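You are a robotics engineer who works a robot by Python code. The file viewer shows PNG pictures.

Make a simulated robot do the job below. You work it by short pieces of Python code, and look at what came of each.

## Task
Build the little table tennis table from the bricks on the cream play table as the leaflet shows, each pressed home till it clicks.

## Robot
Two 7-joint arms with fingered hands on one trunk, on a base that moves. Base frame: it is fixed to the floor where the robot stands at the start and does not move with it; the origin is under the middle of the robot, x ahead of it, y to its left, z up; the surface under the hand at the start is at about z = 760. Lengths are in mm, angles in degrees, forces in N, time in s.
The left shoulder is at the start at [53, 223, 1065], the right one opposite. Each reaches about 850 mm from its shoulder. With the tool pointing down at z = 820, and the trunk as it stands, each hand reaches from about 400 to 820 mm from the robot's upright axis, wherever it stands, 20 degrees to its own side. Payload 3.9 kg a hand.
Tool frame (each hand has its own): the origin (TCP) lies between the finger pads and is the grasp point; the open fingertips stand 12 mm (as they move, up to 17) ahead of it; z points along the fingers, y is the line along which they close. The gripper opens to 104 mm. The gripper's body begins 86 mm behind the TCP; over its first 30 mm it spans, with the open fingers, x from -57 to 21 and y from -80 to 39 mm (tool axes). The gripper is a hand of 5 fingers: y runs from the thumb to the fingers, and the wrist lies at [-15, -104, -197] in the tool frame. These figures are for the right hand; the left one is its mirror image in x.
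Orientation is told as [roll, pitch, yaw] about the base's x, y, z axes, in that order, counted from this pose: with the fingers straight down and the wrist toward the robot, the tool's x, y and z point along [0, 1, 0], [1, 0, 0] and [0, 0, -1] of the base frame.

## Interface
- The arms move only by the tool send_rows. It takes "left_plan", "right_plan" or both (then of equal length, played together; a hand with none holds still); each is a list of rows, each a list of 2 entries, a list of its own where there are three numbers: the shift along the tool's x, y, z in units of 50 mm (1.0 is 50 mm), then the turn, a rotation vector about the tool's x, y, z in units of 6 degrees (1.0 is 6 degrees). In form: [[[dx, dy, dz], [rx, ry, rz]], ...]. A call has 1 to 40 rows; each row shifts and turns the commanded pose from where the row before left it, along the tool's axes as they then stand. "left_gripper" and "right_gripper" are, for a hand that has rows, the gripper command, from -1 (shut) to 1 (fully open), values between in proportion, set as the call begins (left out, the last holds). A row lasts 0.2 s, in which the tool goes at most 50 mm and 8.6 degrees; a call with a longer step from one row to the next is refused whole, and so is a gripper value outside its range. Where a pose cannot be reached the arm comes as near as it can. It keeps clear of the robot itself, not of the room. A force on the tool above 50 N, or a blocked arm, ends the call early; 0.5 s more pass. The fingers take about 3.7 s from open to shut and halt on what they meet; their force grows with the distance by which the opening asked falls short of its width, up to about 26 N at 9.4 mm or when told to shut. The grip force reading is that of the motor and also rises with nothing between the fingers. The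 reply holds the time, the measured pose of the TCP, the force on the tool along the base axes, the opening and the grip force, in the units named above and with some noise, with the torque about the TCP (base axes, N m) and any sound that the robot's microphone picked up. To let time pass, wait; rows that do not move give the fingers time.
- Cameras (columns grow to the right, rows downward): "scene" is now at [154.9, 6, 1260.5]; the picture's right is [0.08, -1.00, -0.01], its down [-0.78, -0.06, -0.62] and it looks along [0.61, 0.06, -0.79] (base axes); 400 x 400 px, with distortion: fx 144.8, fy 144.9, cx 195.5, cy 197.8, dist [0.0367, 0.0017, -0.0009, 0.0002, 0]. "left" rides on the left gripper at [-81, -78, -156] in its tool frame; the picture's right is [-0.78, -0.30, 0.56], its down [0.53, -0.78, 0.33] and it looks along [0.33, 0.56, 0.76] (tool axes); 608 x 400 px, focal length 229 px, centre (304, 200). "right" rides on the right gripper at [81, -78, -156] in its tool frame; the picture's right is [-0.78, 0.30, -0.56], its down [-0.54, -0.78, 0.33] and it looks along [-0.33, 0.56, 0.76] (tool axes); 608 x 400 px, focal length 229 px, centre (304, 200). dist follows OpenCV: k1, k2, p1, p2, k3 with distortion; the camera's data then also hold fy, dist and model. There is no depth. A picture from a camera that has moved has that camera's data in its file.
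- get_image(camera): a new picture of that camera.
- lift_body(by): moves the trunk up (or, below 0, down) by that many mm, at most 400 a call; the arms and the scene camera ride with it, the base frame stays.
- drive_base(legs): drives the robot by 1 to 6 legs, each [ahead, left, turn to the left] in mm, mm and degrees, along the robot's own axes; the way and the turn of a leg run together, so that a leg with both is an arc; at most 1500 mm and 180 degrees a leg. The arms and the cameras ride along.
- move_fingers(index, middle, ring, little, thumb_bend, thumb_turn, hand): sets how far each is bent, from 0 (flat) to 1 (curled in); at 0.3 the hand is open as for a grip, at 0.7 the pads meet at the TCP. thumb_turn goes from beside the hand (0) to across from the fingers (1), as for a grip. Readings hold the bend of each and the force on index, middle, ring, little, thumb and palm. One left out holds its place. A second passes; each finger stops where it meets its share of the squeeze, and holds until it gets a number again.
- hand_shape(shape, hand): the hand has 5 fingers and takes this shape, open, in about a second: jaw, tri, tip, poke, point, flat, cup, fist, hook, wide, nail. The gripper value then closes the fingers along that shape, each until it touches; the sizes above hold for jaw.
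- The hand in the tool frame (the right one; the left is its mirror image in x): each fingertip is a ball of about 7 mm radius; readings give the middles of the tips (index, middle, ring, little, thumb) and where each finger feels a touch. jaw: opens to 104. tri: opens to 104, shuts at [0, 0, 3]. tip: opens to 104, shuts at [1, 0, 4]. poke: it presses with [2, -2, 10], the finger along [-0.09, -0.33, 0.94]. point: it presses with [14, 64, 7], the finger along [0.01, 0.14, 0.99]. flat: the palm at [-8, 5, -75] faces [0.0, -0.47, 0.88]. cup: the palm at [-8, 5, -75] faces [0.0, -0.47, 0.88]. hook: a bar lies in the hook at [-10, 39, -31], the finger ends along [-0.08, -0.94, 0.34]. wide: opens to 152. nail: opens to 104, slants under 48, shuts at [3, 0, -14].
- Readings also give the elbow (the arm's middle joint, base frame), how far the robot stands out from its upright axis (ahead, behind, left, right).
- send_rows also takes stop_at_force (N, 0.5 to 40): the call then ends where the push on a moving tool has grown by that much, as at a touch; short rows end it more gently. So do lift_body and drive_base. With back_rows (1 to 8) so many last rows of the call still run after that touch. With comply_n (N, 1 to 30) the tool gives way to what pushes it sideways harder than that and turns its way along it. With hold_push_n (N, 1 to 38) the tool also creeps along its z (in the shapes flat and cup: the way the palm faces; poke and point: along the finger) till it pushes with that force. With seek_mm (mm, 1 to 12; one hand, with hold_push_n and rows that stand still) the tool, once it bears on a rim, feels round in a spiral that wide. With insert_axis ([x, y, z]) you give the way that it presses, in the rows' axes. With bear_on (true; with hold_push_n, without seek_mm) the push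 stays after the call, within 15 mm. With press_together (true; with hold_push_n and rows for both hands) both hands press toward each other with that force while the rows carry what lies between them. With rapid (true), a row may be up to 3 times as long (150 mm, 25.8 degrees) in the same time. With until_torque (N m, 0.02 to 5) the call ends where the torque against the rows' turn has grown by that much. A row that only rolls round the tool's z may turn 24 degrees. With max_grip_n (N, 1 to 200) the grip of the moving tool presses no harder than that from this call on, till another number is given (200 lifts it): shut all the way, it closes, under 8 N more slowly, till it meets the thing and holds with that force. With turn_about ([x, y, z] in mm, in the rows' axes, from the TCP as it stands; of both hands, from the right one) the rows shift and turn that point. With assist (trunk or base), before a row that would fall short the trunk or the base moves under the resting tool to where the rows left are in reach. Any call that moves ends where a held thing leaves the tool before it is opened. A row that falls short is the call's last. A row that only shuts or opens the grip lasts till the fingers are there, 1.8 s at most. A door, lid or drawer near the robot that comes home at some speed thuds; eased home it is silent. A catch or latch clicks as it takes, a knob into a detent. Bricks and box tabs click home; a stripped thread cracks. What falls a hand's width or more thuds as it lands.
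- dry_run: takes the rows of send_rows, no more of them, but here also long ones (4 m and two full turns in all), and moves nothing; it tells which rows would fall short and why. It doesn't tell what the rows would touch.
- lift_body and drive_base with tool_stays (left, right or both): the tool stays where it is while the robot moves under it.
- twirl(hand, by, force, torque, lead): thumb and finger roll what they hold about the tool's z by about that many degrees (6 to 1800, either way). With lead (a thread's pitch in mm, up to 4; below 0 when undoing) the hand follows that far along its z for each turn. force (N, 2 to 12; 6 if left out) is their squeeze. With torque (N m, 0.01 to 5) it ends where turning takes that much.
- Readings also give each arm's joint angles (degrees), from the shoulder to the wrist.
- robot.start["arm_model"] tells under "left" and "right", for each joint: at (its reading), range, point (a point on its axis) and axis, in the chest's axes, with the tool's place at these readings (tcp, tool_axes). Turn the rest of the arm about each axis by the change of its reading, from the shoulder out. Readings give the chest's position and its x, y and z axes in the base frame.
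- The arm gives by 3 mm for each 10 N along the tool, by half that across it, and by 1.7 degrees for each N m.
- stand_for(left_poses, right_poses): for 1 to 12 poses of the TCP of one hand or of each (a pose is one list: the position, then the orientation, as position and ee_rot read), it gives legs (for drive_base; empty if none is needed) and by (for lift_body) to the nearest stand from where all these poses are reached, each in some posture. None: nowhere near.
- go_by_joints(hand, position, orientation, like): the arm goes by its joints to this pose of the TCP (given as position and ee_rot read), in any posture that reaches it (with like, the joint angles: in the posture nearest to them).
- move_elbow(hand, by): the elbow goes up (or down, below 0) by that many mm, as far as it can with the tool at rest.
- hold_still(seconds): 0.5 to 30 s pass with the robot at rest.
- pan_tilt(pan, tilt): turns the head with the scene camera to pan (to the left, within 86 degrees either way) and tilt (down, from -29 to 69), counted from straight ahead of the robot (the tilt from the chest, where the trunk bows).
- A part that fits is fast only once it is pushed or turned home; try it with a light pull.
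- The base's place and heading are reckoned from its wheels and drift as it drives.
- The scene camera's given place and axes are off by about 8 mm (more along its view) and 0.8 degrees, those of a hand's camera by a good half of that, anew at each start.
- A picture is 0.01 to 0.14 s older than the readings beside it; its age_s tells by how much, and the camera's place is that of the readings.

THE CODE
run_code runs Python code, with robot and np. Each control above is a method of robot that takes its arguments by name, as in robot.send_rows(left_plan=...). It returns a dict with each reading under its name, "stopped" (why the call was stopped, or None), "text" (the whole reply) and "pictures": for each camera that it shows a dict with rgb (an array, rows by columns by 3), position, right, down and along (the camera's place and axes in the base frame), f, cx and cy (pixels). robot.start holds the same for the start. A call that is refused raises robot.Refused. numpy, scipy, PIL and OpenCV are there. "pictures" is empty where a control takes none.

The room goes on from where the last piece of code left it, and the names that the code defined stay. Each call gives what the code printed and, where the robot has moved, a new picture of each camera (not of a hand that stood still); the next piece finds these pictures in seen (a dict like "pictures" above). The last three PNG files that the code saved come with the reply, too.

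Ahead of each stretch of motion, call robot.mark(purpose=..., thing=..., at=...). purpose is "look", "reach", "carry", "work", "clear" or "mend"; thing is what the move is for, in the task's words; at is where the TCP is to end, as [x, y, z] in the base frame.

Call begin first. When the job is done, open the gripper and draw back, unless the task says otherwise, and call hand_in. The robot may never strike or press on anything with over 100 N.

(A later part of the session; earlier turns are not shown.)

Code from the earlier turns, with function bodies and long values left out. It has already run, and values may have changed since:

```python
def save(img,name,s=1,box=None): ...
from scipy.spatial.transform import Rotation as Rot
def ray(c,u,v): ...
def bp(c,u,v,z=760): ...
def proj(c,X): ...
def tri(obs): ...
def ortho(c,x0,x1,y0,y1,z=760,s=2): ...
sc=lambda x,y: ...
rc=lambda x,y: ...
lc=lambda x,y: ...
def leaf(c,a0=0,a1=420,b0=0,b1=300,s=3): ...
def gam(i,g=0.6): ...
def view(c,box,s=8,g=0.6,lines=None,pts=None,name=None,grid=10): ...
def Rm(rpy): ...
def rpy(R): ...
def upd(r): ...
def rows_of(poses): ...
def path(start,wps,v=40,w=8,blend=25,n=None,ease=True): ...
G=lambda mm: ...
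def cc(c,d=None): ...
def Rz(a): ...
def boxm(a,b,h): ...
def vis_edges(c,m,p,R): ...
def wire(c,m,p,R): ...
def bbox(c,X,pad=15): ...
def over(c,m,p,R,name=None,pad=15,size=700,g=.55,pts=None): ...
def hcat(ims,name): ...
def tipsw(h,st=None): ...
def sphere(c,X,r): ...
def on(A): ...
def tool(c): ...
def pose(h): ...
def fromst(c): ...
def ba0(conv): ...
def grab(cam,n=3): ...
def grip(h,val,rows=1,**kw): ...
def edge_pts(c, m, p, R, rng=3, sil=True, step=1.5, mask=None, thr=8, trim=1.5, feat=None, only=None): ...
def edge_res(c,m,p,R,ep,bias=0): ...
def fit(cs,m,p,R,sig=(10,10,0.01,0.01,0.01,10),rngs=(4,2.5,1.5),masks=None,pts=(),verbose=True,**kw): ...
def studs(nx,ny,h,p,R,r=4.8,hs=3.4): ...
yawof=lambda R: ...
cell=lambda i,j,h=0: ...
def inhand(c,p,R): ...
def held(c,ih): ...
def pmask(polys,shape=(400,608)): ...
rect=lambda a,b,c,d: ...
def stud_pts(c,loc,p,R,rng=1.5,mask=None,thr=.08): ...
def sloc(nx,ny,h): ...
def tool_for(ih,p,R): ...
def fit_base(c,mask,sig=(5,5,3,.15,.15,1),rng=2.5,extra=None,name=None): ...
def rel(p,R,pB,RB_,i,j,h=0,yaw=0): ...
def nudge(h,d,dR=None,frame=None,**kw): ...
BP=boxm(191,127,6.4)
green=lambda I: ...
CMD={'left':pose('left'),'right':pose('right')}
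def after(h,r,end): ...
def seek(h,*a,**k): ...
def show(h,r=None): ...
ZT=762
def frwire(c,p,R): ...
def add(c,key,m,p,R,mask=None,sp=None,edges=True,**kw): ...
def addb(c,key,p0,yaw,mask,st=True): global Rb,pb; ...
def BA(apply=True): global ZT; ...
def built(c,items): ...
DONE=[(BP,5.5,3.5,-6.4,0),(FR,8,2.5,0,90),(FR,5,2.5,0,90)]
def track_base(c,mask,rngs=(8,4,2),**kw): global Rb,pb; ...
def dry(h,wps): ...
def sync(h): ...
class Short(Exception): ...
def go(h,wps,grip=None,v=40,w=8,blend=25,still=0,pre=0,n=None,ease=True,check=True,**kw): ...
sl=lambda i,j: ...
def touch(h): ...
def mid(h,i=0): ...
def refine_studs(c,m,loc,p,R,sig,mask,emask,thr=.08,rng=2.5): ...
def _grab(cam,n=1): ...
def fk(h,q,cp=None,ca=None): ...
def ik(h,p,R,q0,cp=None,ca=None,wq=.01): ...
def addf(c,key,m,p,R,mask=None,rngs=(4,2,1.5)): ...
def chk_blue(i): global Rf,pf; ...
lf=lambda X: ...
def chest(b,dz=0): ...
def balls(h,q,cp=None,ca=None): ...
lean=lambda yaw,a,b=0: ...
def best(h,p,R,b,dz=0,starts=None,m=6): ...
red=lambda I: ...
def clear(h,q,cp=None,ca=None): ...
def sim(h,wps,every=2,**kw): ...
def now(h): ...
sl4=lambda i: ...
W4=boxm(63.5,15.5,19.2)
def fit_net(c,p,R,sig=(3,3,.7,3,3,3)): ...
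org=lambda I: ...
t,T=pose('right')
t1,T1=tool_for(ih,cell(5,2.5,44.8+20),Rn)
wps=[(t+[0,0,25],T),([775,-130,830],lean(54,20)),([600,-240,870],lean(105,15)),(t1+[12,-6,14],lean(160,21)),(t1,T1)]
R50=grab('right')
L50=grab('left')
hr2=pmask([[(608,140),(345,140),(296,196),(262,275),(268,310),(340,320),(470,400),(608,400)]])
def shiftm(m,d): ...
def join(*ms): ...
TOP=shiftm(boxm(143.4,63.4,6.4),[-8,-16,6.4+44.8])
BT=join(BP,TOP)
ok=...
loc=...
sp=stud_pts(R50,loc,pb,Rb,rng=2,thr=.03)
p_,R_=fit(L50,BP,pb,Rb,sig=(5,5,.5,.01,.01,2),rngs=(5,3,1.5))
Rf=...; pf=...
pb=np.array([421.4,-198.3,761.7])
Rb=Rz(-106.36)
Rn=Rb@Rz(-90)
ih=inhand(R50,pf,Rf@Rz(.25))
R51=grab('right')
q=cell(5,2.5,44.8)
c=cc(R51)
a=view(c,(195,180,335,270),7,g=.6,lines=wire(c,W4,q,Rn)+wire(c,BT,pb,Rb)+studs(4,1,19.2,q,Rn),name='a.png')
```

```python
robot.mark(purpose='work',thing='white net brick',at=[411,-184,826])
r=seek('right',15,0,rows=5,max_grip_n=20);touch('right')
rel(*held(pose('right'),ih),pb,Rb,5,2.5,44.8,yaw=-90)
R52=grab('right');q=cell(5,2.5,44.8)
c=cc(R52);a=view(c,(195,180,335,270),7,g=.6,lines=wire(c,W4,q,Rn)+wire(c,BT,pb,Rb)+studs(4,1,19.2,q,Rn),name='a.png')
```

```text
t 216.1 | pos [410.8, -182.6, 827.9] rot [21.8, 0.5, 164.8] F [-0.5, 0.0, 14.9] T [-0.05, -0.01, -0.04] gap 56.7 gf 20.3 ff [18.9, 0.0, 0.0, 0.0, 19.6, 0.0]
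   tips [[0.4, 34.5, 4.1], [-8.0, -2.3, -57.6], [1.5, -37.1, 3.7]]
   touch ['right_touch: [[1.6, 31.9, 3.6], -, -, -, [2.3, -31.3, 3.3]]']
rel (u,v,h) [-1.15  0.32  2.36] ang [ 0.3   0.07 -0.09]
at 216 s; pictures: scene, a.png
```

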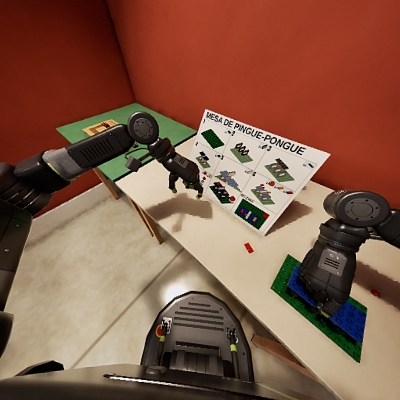

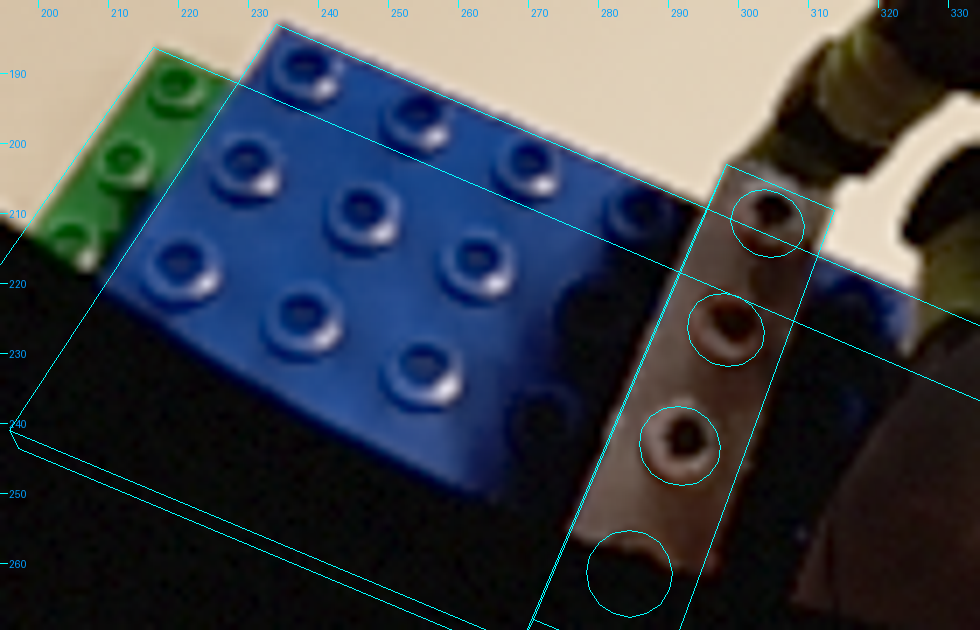

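```python
r=seek('right',25,0,rows=5,max_grip_n=26);touch('right')
rel(*held(pose('right'),ih),pb,Rb,5,2.5,44.8,yaw=-90)
R52=grab('right');q=cell(5,2.5,44.8)
c=cc(R52);a=view(c,(195,180,335,270),7,g=.6,lines=wire(c,W4,q,Rn)+wire(c,BT,pb,Rb)+studs(4,1,19.2,q,Rn),name='a.png')
```

```text
t 217.2 | pos [412.6, -182.3, 826.1] rot [22.0, 0.5, 165.1] F [1.6, 0.6, 24.3] T [-0.03, 0.09, 0.06] gap 53.1 gf 26.2 ff [25.1, 0.1, 0.0, 0.1, 26.3, 0.0]
   tips [[1.2, 34.9, 3.3], [-8.0, -2.3, -57.6], [2.7, -37.2, 3.8]]
   touch ['right_touch: [[1.6, 30.7, 3.8], -, -, -, [2.9, -33.8, 2.6]]']
rel (u,v,h) [-1.89  1.98  0.57] ang [ 0.3  -0.13  0.21]
at 217 s; pictures: scene, right, a.png
```

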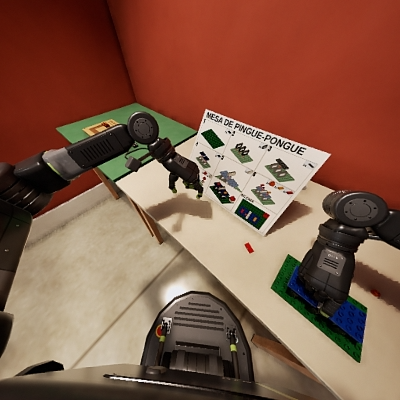

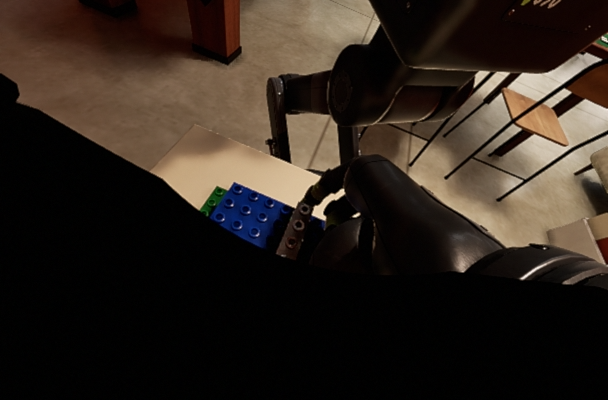

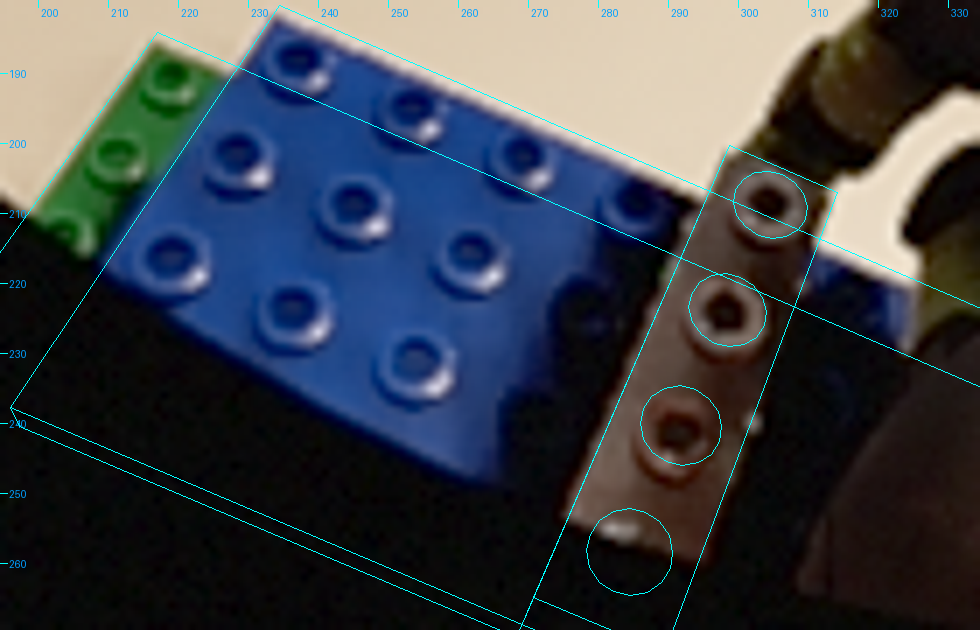

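```python
L52=grab('left',6);R52=grab('right',6)
def chk_net(R52,L52):
    global pb,Rb
    loc=[np.array([(i-5.5)*16,(j-3.5)*16,6.4+44.8+9.8]) for i,j in [(9,1),(8,1),(7,1),(9,2),(8,2),(7,2),(9,3),(8,3),(7,3)]]+[np.array([88,-56,9.8]),np.array([88,-40,9.8])]
    sp=stud_pts(R52,loc,pb,Rb,rng=3.5,thr=.03)
    pb,Rb=fit(R52,BT,pb,Rb,sig=(5,5,.5,.01,.01,1),rngs=(),pts=[(0,X,uv) for X,uv,s in sp])
    sp=stud_pts(R52,[sl4(i) for i in (1,2,3)],cell(5,2.5,46),Rb@Rz(-90),rng=3,thr=.03)
    for h in (0,3.4):
        pf,Rf=fit(R52,W4,cell(5,2.5,44.8+h),Rb@Rz(-90),sig=(5,5,.01,.01,.01,2),rngs=(),pts=[(0,X,uv) for X,uv,s in sp],verbose=False);rel(pf,Rf,pb,Rb,5,2.5,44.8,yaw=-90)
    p_,R_=fit(L52,BP,[420.8,-193.5,761.4],Rb,sig=(5,5,.5,.01,.01,2),rngs=(5,3,1.5));c=cc(L52)
    hcat([view(c,(305,0,365,45),12,g=.45,lines=wire(c,BT,p_,R_)+wire(c,W4,p_+R_@[-8,-16,51.2],R_@Rz(90))),view(c,(305,0,365,45),12,g=.45)],'a.png')
chk_net(R52,L52)
```

```text
fit [ 422.05 -198.56  761.62] [   0.      0.   -106.32] sd [0.31 0.2  0.45 0.01 0.01 0.25] n 22 med 0.15 bias 0.00
rel (u,v,h) [ 0.12 -0.1   0.  ] ang [-0.   -0.   -0.56]
rel (u,v,h) [0.27 1.56 3.4 ] ang [-0.   -0.   -0.58]
fit [ 421.49 -193.23  761.28] [   0.      0.   -106.47] sd [0.18 0.9  0.48 0.01 0.01 0.17] n 121 med 0.09 bias -0.36
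at 217 s; pictures: a.png
```

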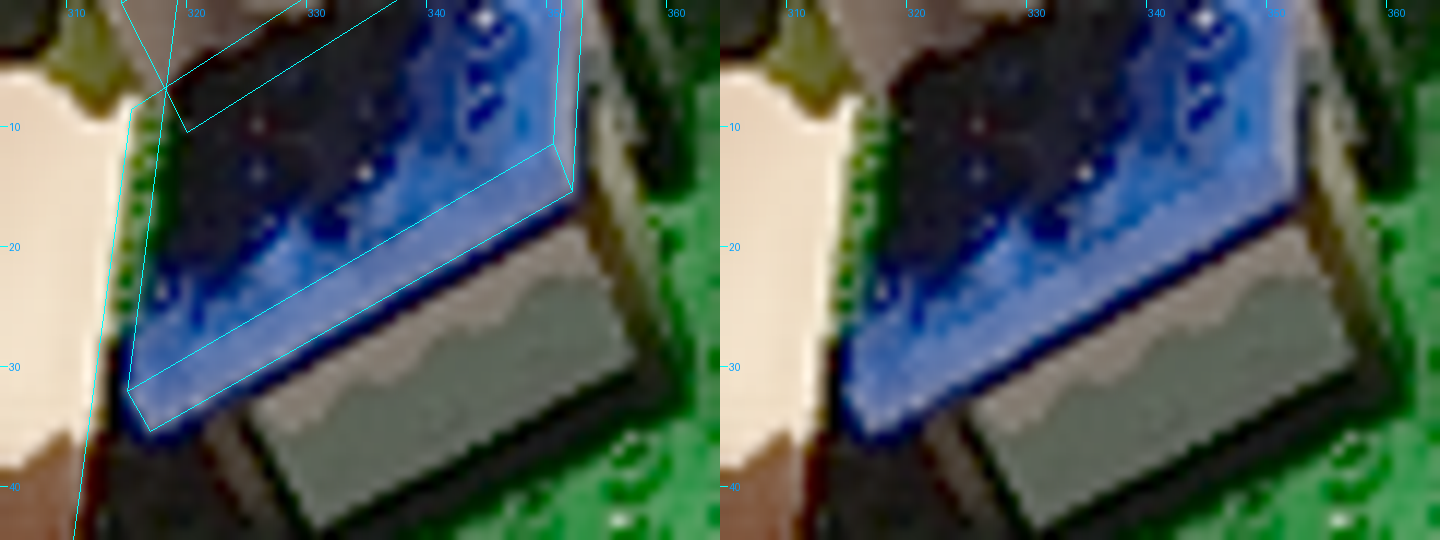

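```python
r=seek('right',30,3,rows=3);touch('right')
L53=grab('left',4);R53=grab('right',4);chk_net(R53,L53)
rel(*held(pose('right'),ih),pb,Rb,5,2.5,44.8,yaw=-90)
```

```text
t 226.3 | pos [411.8, -181.0, 812.0] rot [21.4, -2.9, 163.4] F [2.8, 0.4, 6.0] T [0.05, 0.22, -0.09] gap 46.7 gf 25.9 ff [32.4, 0.0, 0.0, 0.1, 30.5, 0.1]
   >> the right tool went since the first touch: [-0.2, 1.6, -14.0] | heard: click, pop, pop | stopped in row 3 (right hand): it sank and bears again, or is held from two sides; the commanded pose is now the measured one
   tips [[2.3, 31.8, 4.5], [-8.0, -2.3, -57.6], [3.4, -33.1, 3.3]]
   touch ['right_touch: [[0.4, 30.6, 5.7], -, -, -, [3.4, -29.3, 2.2]]']
fit [ 419.91 -198.65  761.8 ] [   0.      0.   -106.09] sd [0.35 0.19 0.44 0.01 0.01 0.24] n 22 med 0.15 bias 0.00
rel (u,v,h) [0.07 0.38 0.  ] ang [-0.    0.    1.84]
rel (u,v,h) [0.29 2.68 3.4 ] ang [-0.    0.    1.84]
fit [ 420.15 -195.69  761.37] [   0.      0.   -106.14] sd [0.19 0.9  0.48 0.01 0.01 0.17] n 119 med 0.06 bias -0.25
rel (u,v,h) [ -3.91   1.39 -13.56] ang [-3.11  0.39 -1.78]
at 226 s; pictures: scene, right, a.png
```

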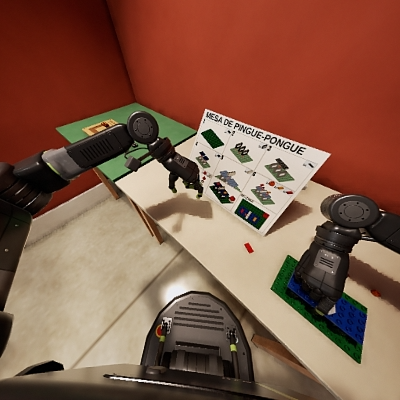

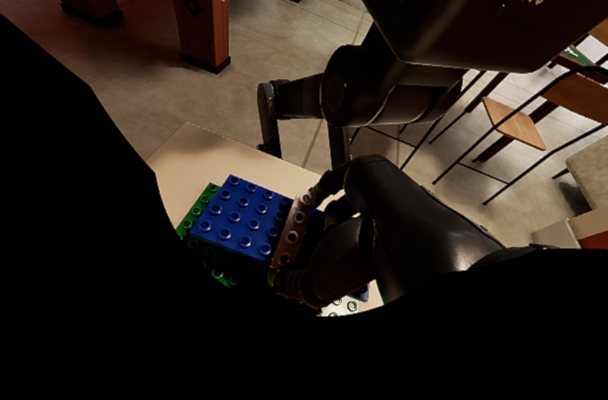

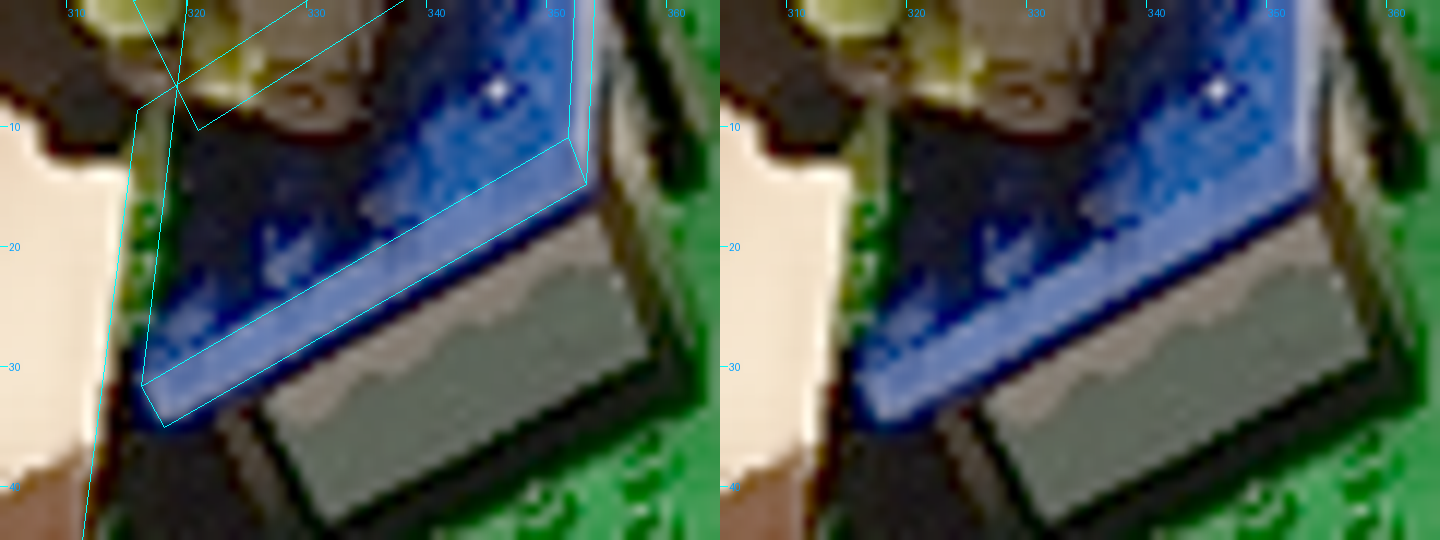

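```python
view(R53,(170,160,350,310),7,g=.5,name='b.png')
robot.mark(purpose='mend',thing='white net brick',at=[411,-183,860])
sync('right');print(CMD['right'][0])
r=grip('right',G(78),max_grip_n=200);touch('right')
R54=grab('right');view(R54,(170,160,350,310),7,g=.5,name='c.png')
```

```text
[ 410.94 -180.89  810.39]
t 228.6 | pos [411.4, -181.4, 812.7] rot [21.4, -3.6, 163.2] F [0.0, 0.6, 0.4] T [0.01, 0.0, 0.01] gap 79.0 gf 0.0 ff [0.0, 0.0, 0.0, 0.0, 0.0, 0.0]
   >> heard: pop, pop
   tips [[0.8, 47.1, 4.2], [-8.2, -2.6, -47.8], [0.5, -47.3, 2.9]]
   touch []
at 229 s; pictures: scene, right, b.png, c.png
```

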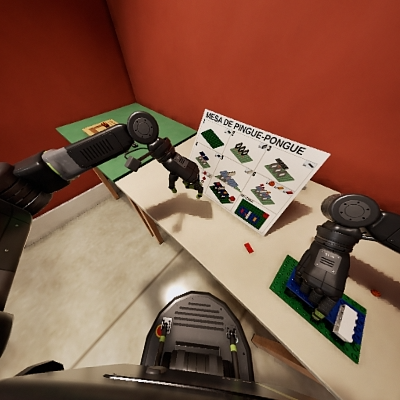

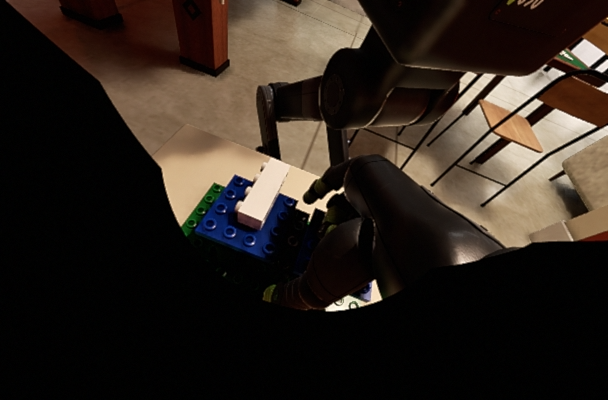

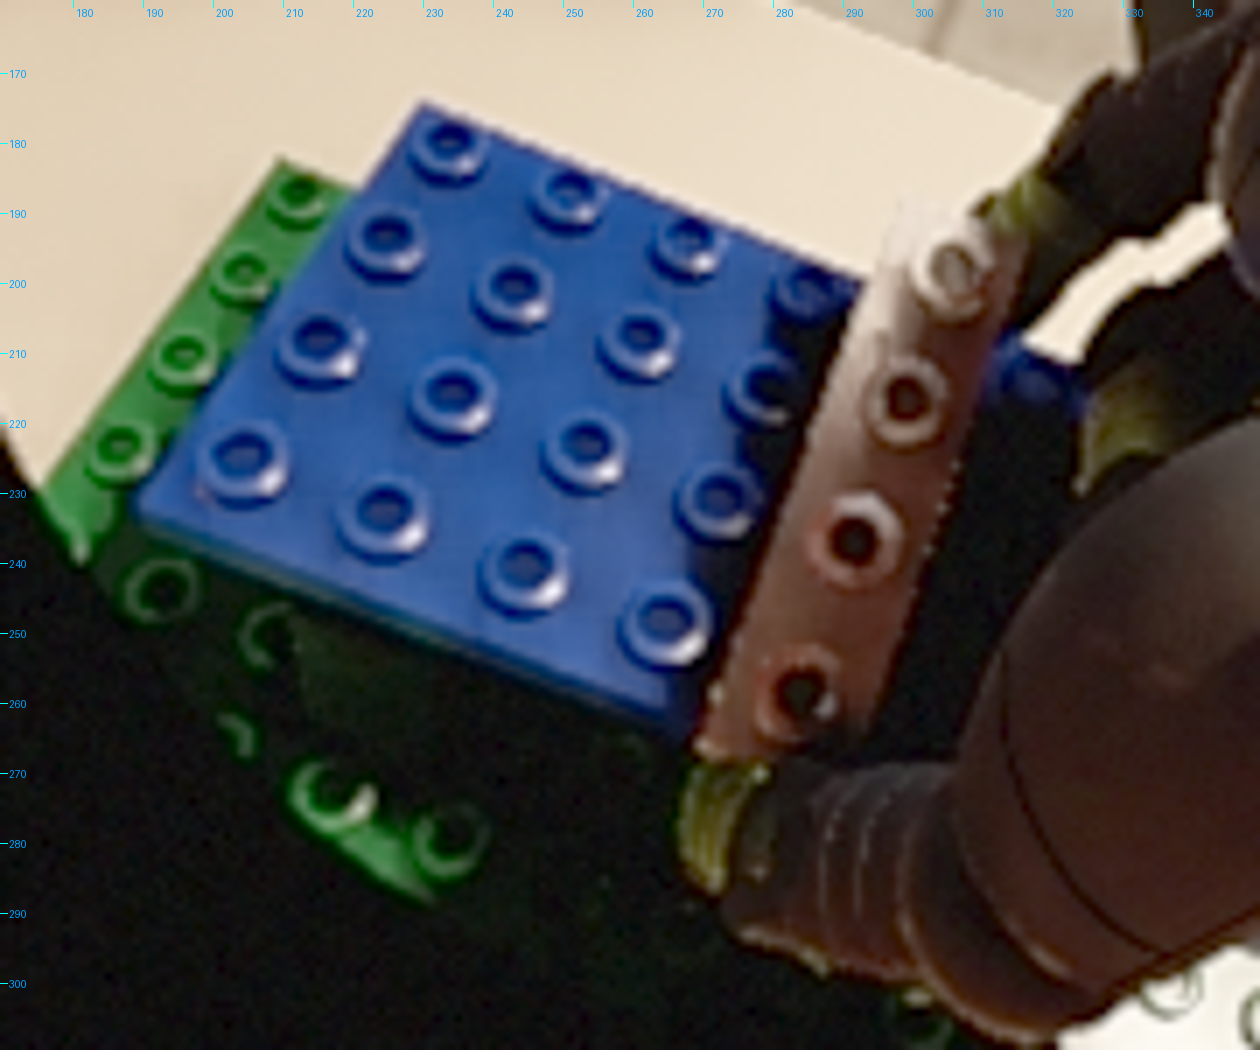

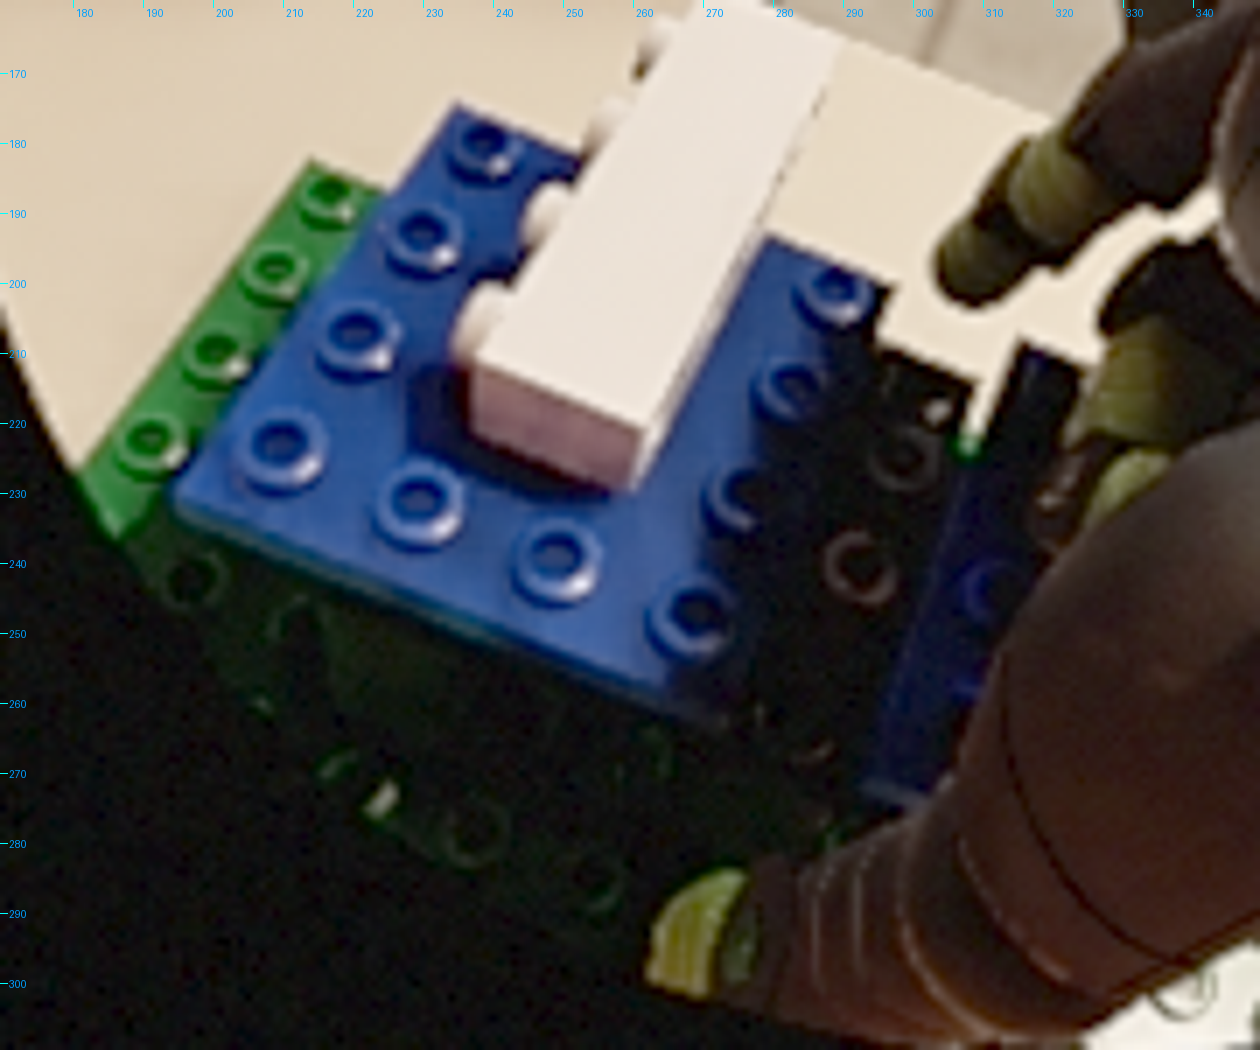

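```python
S54=grab('scene',6);R54=grab('right',6)
loc=[np.array([(i-5.5)*16,(j-3.5)*16,6.4+44.8+9.8]) for i,j in [(9,1),(9,2),(9,3),(9,4),(8,4),(7,4),(6,4),(6,1),(6,2)]]
locb=[np.array([88,(j-3.5)*16,9.8]) for j in range(4)]
sp=stud_pts(R54,loc,pb+Rb@[-3,0,0],Rb,rng=4.5,thr=.03)
pb,Rb=fit(R54,BT,pb,Rb,sig=(8,8,.5,.01,.01,3),rngs=(),pts=[(0,X,uv) for X,uv,s in sp])
sp=stud_pts(R54,loc+locb,pb,Rb,rng=2,thr=.03)
pb,Rb=fit(R54,BT,pb,Rb,sig=(8,8,.5,.01,.01,3),rngs=(),pts=[(0,X,uv) for X,uv,s in sp])
u,v,up=Rb[:,0],Rb[:,1],np.array([0,0,1.])
Rs=np.array([-v,np.cross(u,-v),u]).T;print(Rs[:,1])   # local x=-v (as held before), z=u
pts=[(0,4,(237,210.5)),(0,0,(261.7,220.8)),(0,3,(259.8,230)),(0,7,(236,220.3)),(0,1,(288.7,165))]
pN,RN=fit(R54,W4,cell(7,1.3,62.3),Rs,sig=(15,15,.7,3,3,10),rngs=(),pts=pts)
print(Rb.T@(pN+RN@[0,0,9.6]-cell(5,2.5,44.8)),Rot.from_matrix(RN@Rs.T).as_rotvec(degrees=True))
c=cc(R54);a=view(c,(170,140,350,310),4,g=.7,lines=wire(c,W4,pN,RN)+wire(c,BT,pb,Rb))
hcat([a,over(S54,W4,pN,RN,size=600,pad=25,g=.8)],'a.png')
```

```text
fit [ 418.33 -195.97  761.93] [   0.      0.   -107.15] sd [0.27 0.13 0.4  0.01 0.01 0.23] n 18 med 0.16 bias 0.00
fit [ 418.28 -195.84  761.78] [   0.      0.   -106.87] sd [0.27 0.12 0.38 0.01 0.01 0.16] n 26 med 0.19 bias 0.00
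[ 0.  0. -1.]
fit [ 379.92 -205.67  830.54] [-89.39   1.15 163.41] sd [0.44 0.2  0.61 0.92 0.72 0.38] n 10 med 0.21 bias 0.00
[ 38.13 -17.81  17.66] [-0.91 -0.92  0.28]
at 229 s; pictures: a.png
```

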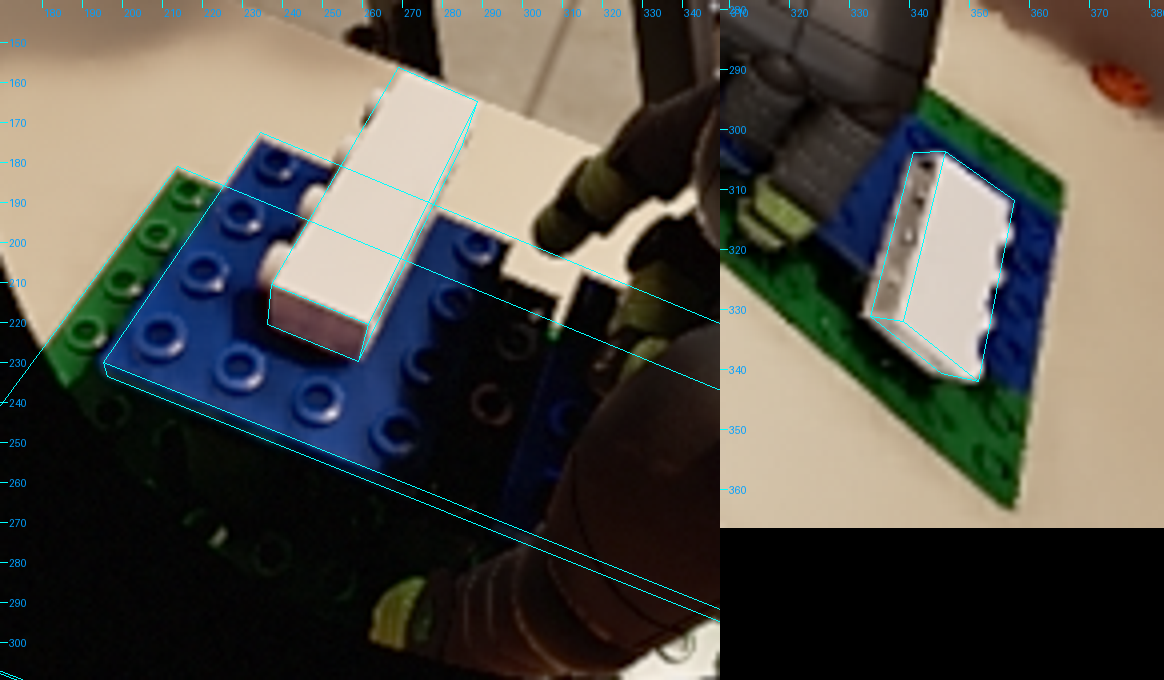

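```python
cN=pN+RN@[0,0,9.6];yN=163.3
Tp=lean(yN,-60);gN=cN+[0,0,2.0]+u*1.5-Tp@[1.0,-.3,3.5]
t,T=pose('right')
Tq=lean(yN,30)
wps=[(t+[0,0,45],lean(yN,15)),(gN+[0,0,32],Tp),(gN,Tp),(gN+[0,0,35],Tp),(cell(5,2.5,44.8+40),Tq),(cell(5,2.5,44.8+12),Tq)]
sim('right',wps,v=25,w=8,blend=10)
```

```text
[ 411. -181.  810.] [  54.   68.  -56.  125.  115. -109.  -75.] e0 leaf 46 wrist wall 316 wrist elbow [ 440. -415.  976.]
[ 411. -181.  847.] [  58.   72.  -51.  130.  121. -108.  -75.] e0 leaf 79 wrist wall 323 wrist elbow [ 433. -429.  999.]
[ 405. -188.  859.] [ 56.  86. -48. 135. 125. -96. -92.] e0 leaf 130 wrist wall 330 wrist elbow [ 384. -469. 1051.]
[ 398. -195.  861.] [  58.  104.  -57.  137.  131.  -81. -118.] e0 leaf 185 wrist wall 336 wrist elbow [ 312. -492. 1114.]
[ 391. -203.  863.] [  63.  116.  -70.  137.  139.  -74. -144.] e0 leaf 216 hand wall 343 wrist elbow [ 249. -496. 1143.]
[ 383. -211.  865.] [  69.  123.  -85.  133.  146.  -74. -168.] e0 leaf 237 hand wall 349 wrist elbow [ 206. -495. 1144.]
[ 377. -217.  864.] [ 107.  130. -112.  128.  142.  -89. -170.] e0 leaf 253 hand wall 354 wrist elbow [ 146. -493. 1027.]
[ 376. -219.  851.] [ 113.  132. -117.  127.  139.  -92. -169.] e0 leaf 252 hand wall 355 wrist elbow [ 140. -487. 1004.]
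[ 379. -215.  868.] [ 110.  129. -109.  132.  138.  -91. -156.] e0 leaf 247 hand wall 353 wrist elbow [ 158. -495. 1020.]
[ 384. -209.  865.] [ 107.  120. -102.  136.  133.  -89. -138.] e0 leaf 230 hand wall 348 wrist elbow [ 204. -504. 1038.]
[ 389. -203.  862.] [ 105.  109.  -98.  138.  128.  -90. -119.] e0 leaf 210 hand wall 344 wrist elbow [ 269. -504. 1052.]
[ 394. -197.  859.] [ 104.   95.  -97.  137.  126.  -92. -100.] e0 leaf 162 wrist wall 339 wrist elbow [ 344. -487. 1061.]
[ 399. -191.  856.] [103.  81. -99. 134. 125. -96. -84.] e0 leaf 110 wrist wall 334 wrist elbow [ 413. -452. 1067.]
[ 403. -186.  852.] [ 101.   69. -103.  128.  126. -100.  -72.] e0 leaf 63 wrist wall 324 upper elbow [ 467. -407. 1067.]
[ 405. -184.  825.] [  98.   66. -105.  126.  122.  -98.  -73.] e0 leaf 44 wrist wall 317 upper elbow [ 477. -396. 1058.]
every row is in reach
at 229 s; pictures: scene
```

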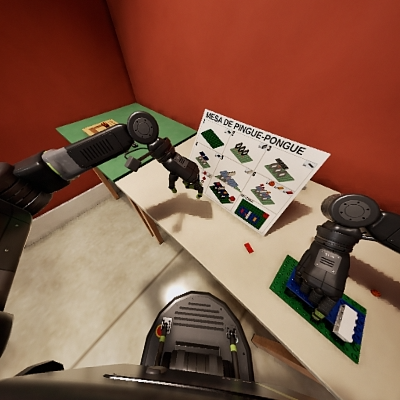

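```python
robot.mark(purpose='mend',thing='white net brick',at=gN.tolist())
r=go('right',[(t+[0,0,46],lean(yN,17)),(gN+[0,0,30],Tp)],v=25,w=7,blend=10,still=2,grip=G(78));now('right');print(r['right_fingertips'])
R55=grab('right');S55=grab('scene');L55=grab('left');c=cc(R55)
view(c,(200,140,400,330),6,g=.7,lines=wire(c,W4,pN,RN)+wire(c,BT,pb,Rb),name='a.png')
view(S55,(265,245,385,375),8,g=.6,name='b.png')
```

```text
t 231.9 | pos [374.7, -219.0, 867.1] rot [-60.1, 0.4, 163.5] F [-0.7, -0.9, -0.3] T [0.03, -0.02, 0.04] gap 78.2 gf 0.1 ff [0.1, 0.0, 0.1, 0.0, 0.0, 0.0]
   err [-1.03 -0.35  1.84]
[103.4, 130.2, -110.3, 128.6, 143.2, -88.0, -172.3] leaf 256 hand wall 358 wrist
[[-0.5, 46.0, 3.7], [-8.2, -2.6, -47.8], [-24.9, -7.0, -55.9], [-35.7, -8.8, -62.5], [-0.4, -47.2, 3.2]]
at 232 s; pictures: scene, right, a.png, b.png
```

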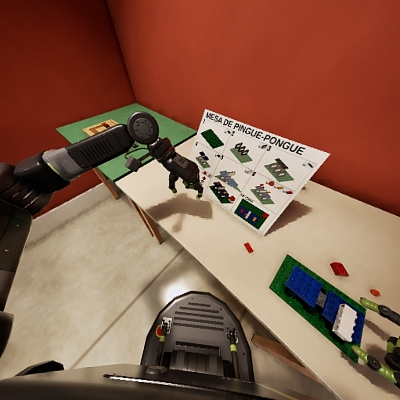

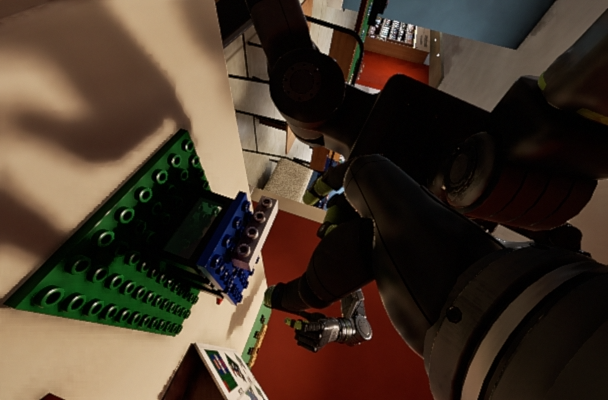

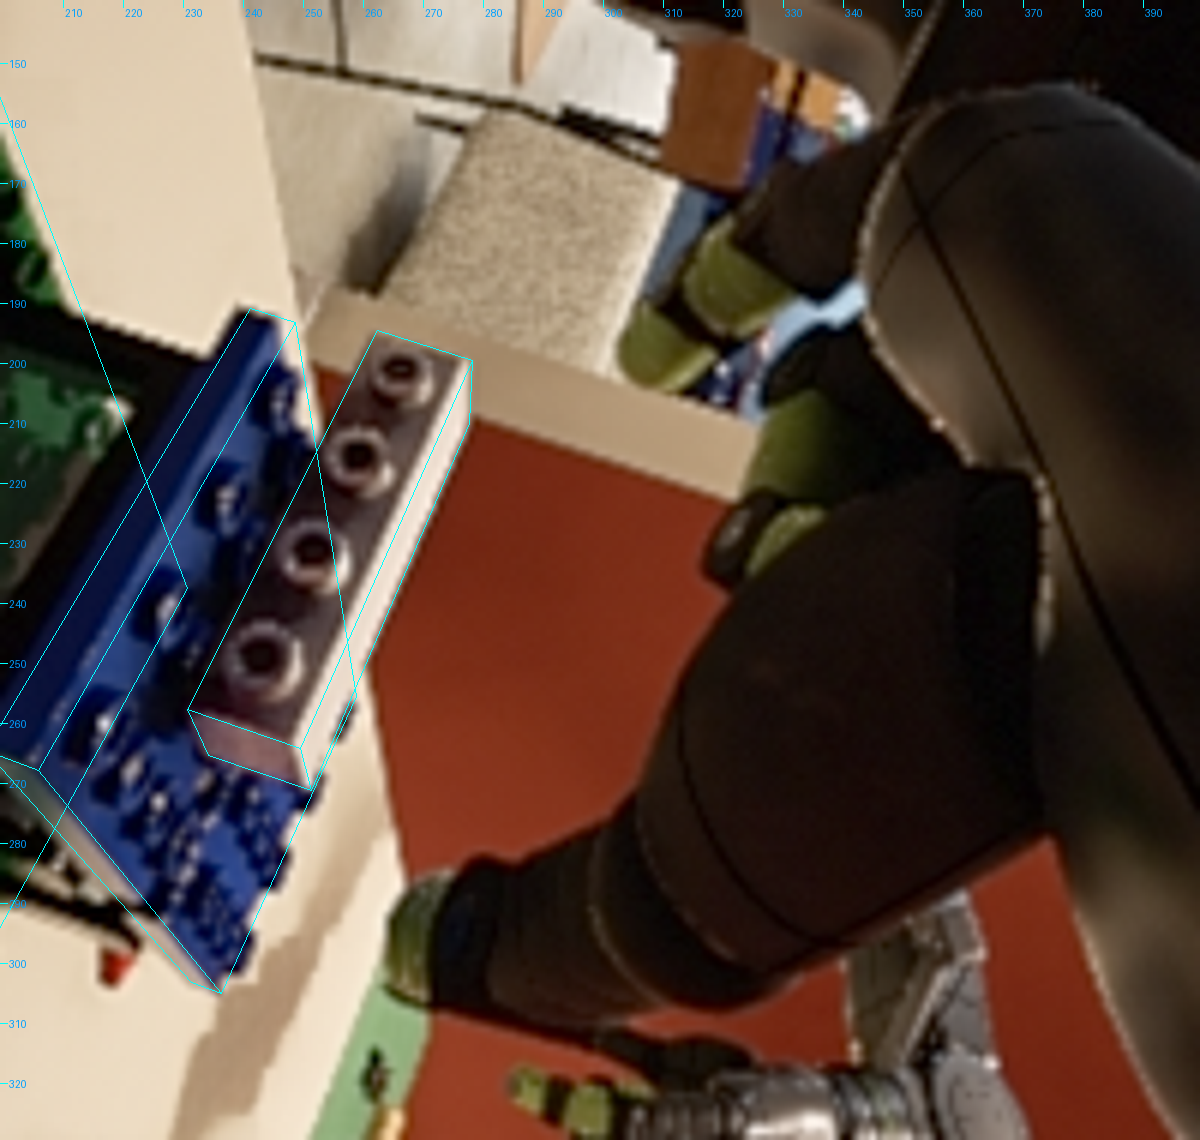

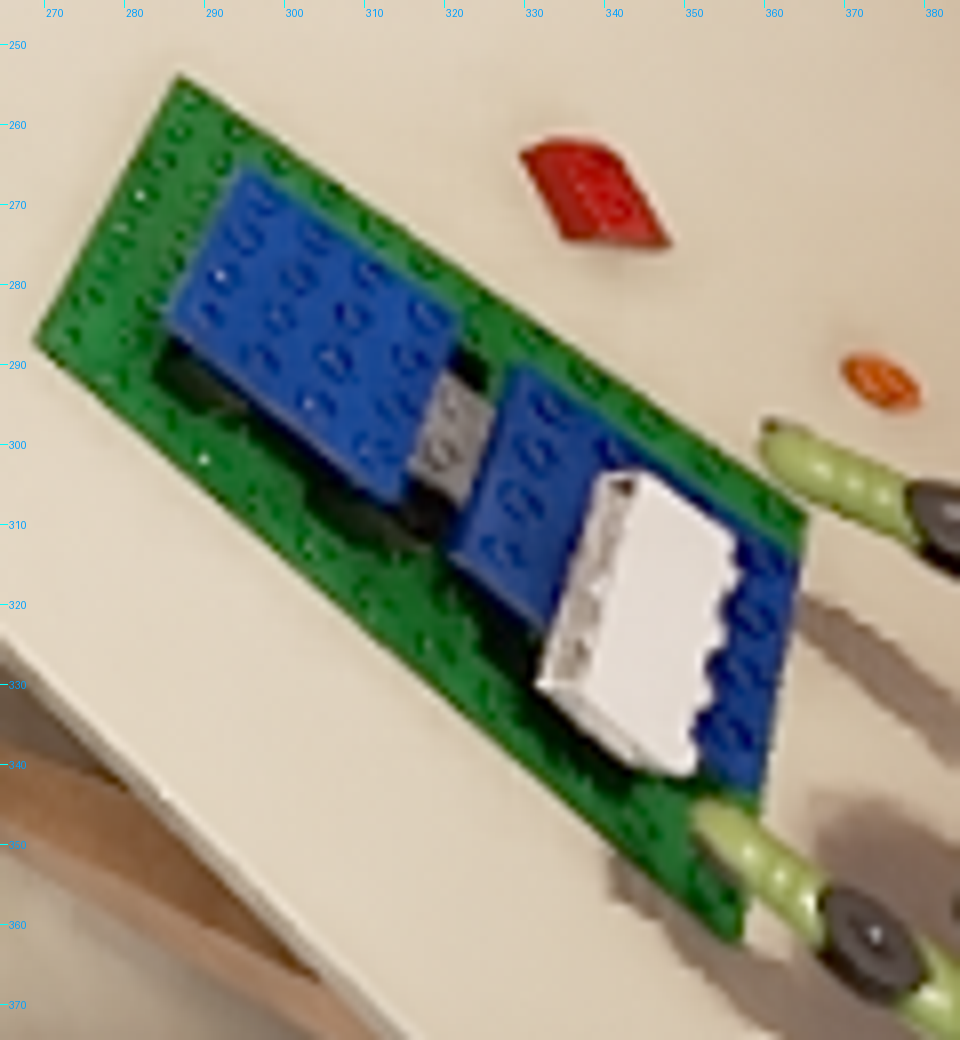

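```python
R55=grab('right',8);c=cc(R55)
hcat([view(c,(140,170,270,320),6,g=.4,lines=built(c,DONE[1:])),view(c,(140,170,270,320),6,g=.4)],'b.png')
r=go('right',[(gN+[0,0,12],Tp),(gN,Tp)],v=6,blend=2,stop_at_force=3);touch('right')
assert abs(r['right_position'][2]-gN[2])<3.5
r=grip('right',-1,max_grip_n=12);touch('right')
R56=grab('right');c=cc(R56)
view(c,(235,170,360,320),6,g=.7,lines=wire(c,W4,pN,RN),name='a.png')
```

```text
t 233.8 | pos [375.0, -220.8, 835.7] rot [-60.0, 0.4, 163.4] F [0.7, 0.3, -0.3] T [-0.02, -0.01, 0.0] gap 78.2 gf 0.0 ff [0.0, 0.0, 0.1, 0.0, 0.1, 0.1]
   err [-0.73 -2.15  0.44]
   touch []
t 235.4 | pos [374.8, -220.7, 835.8] rot [-60.0, 0.3, 163.4] F [0.5, 0.3, 0.0] T [-0.01, 0.03, 0.03] gap 57.7 gf 12.0 ff [11.0, 0.1, 0.1, 0.0, 11.0, 0.0]
   tips [[0.0, 33.1, 4.2], [-7.8, -3.2, -51.9], [0.1, -39.8, 2.6]]
   touch ['right_touch: [[-0.2, 28.9, 4.5], -, -, -, [0.3, -35.1, 4.0]]']
at 235 s; pictures: scene, right, b.png, a.png
```

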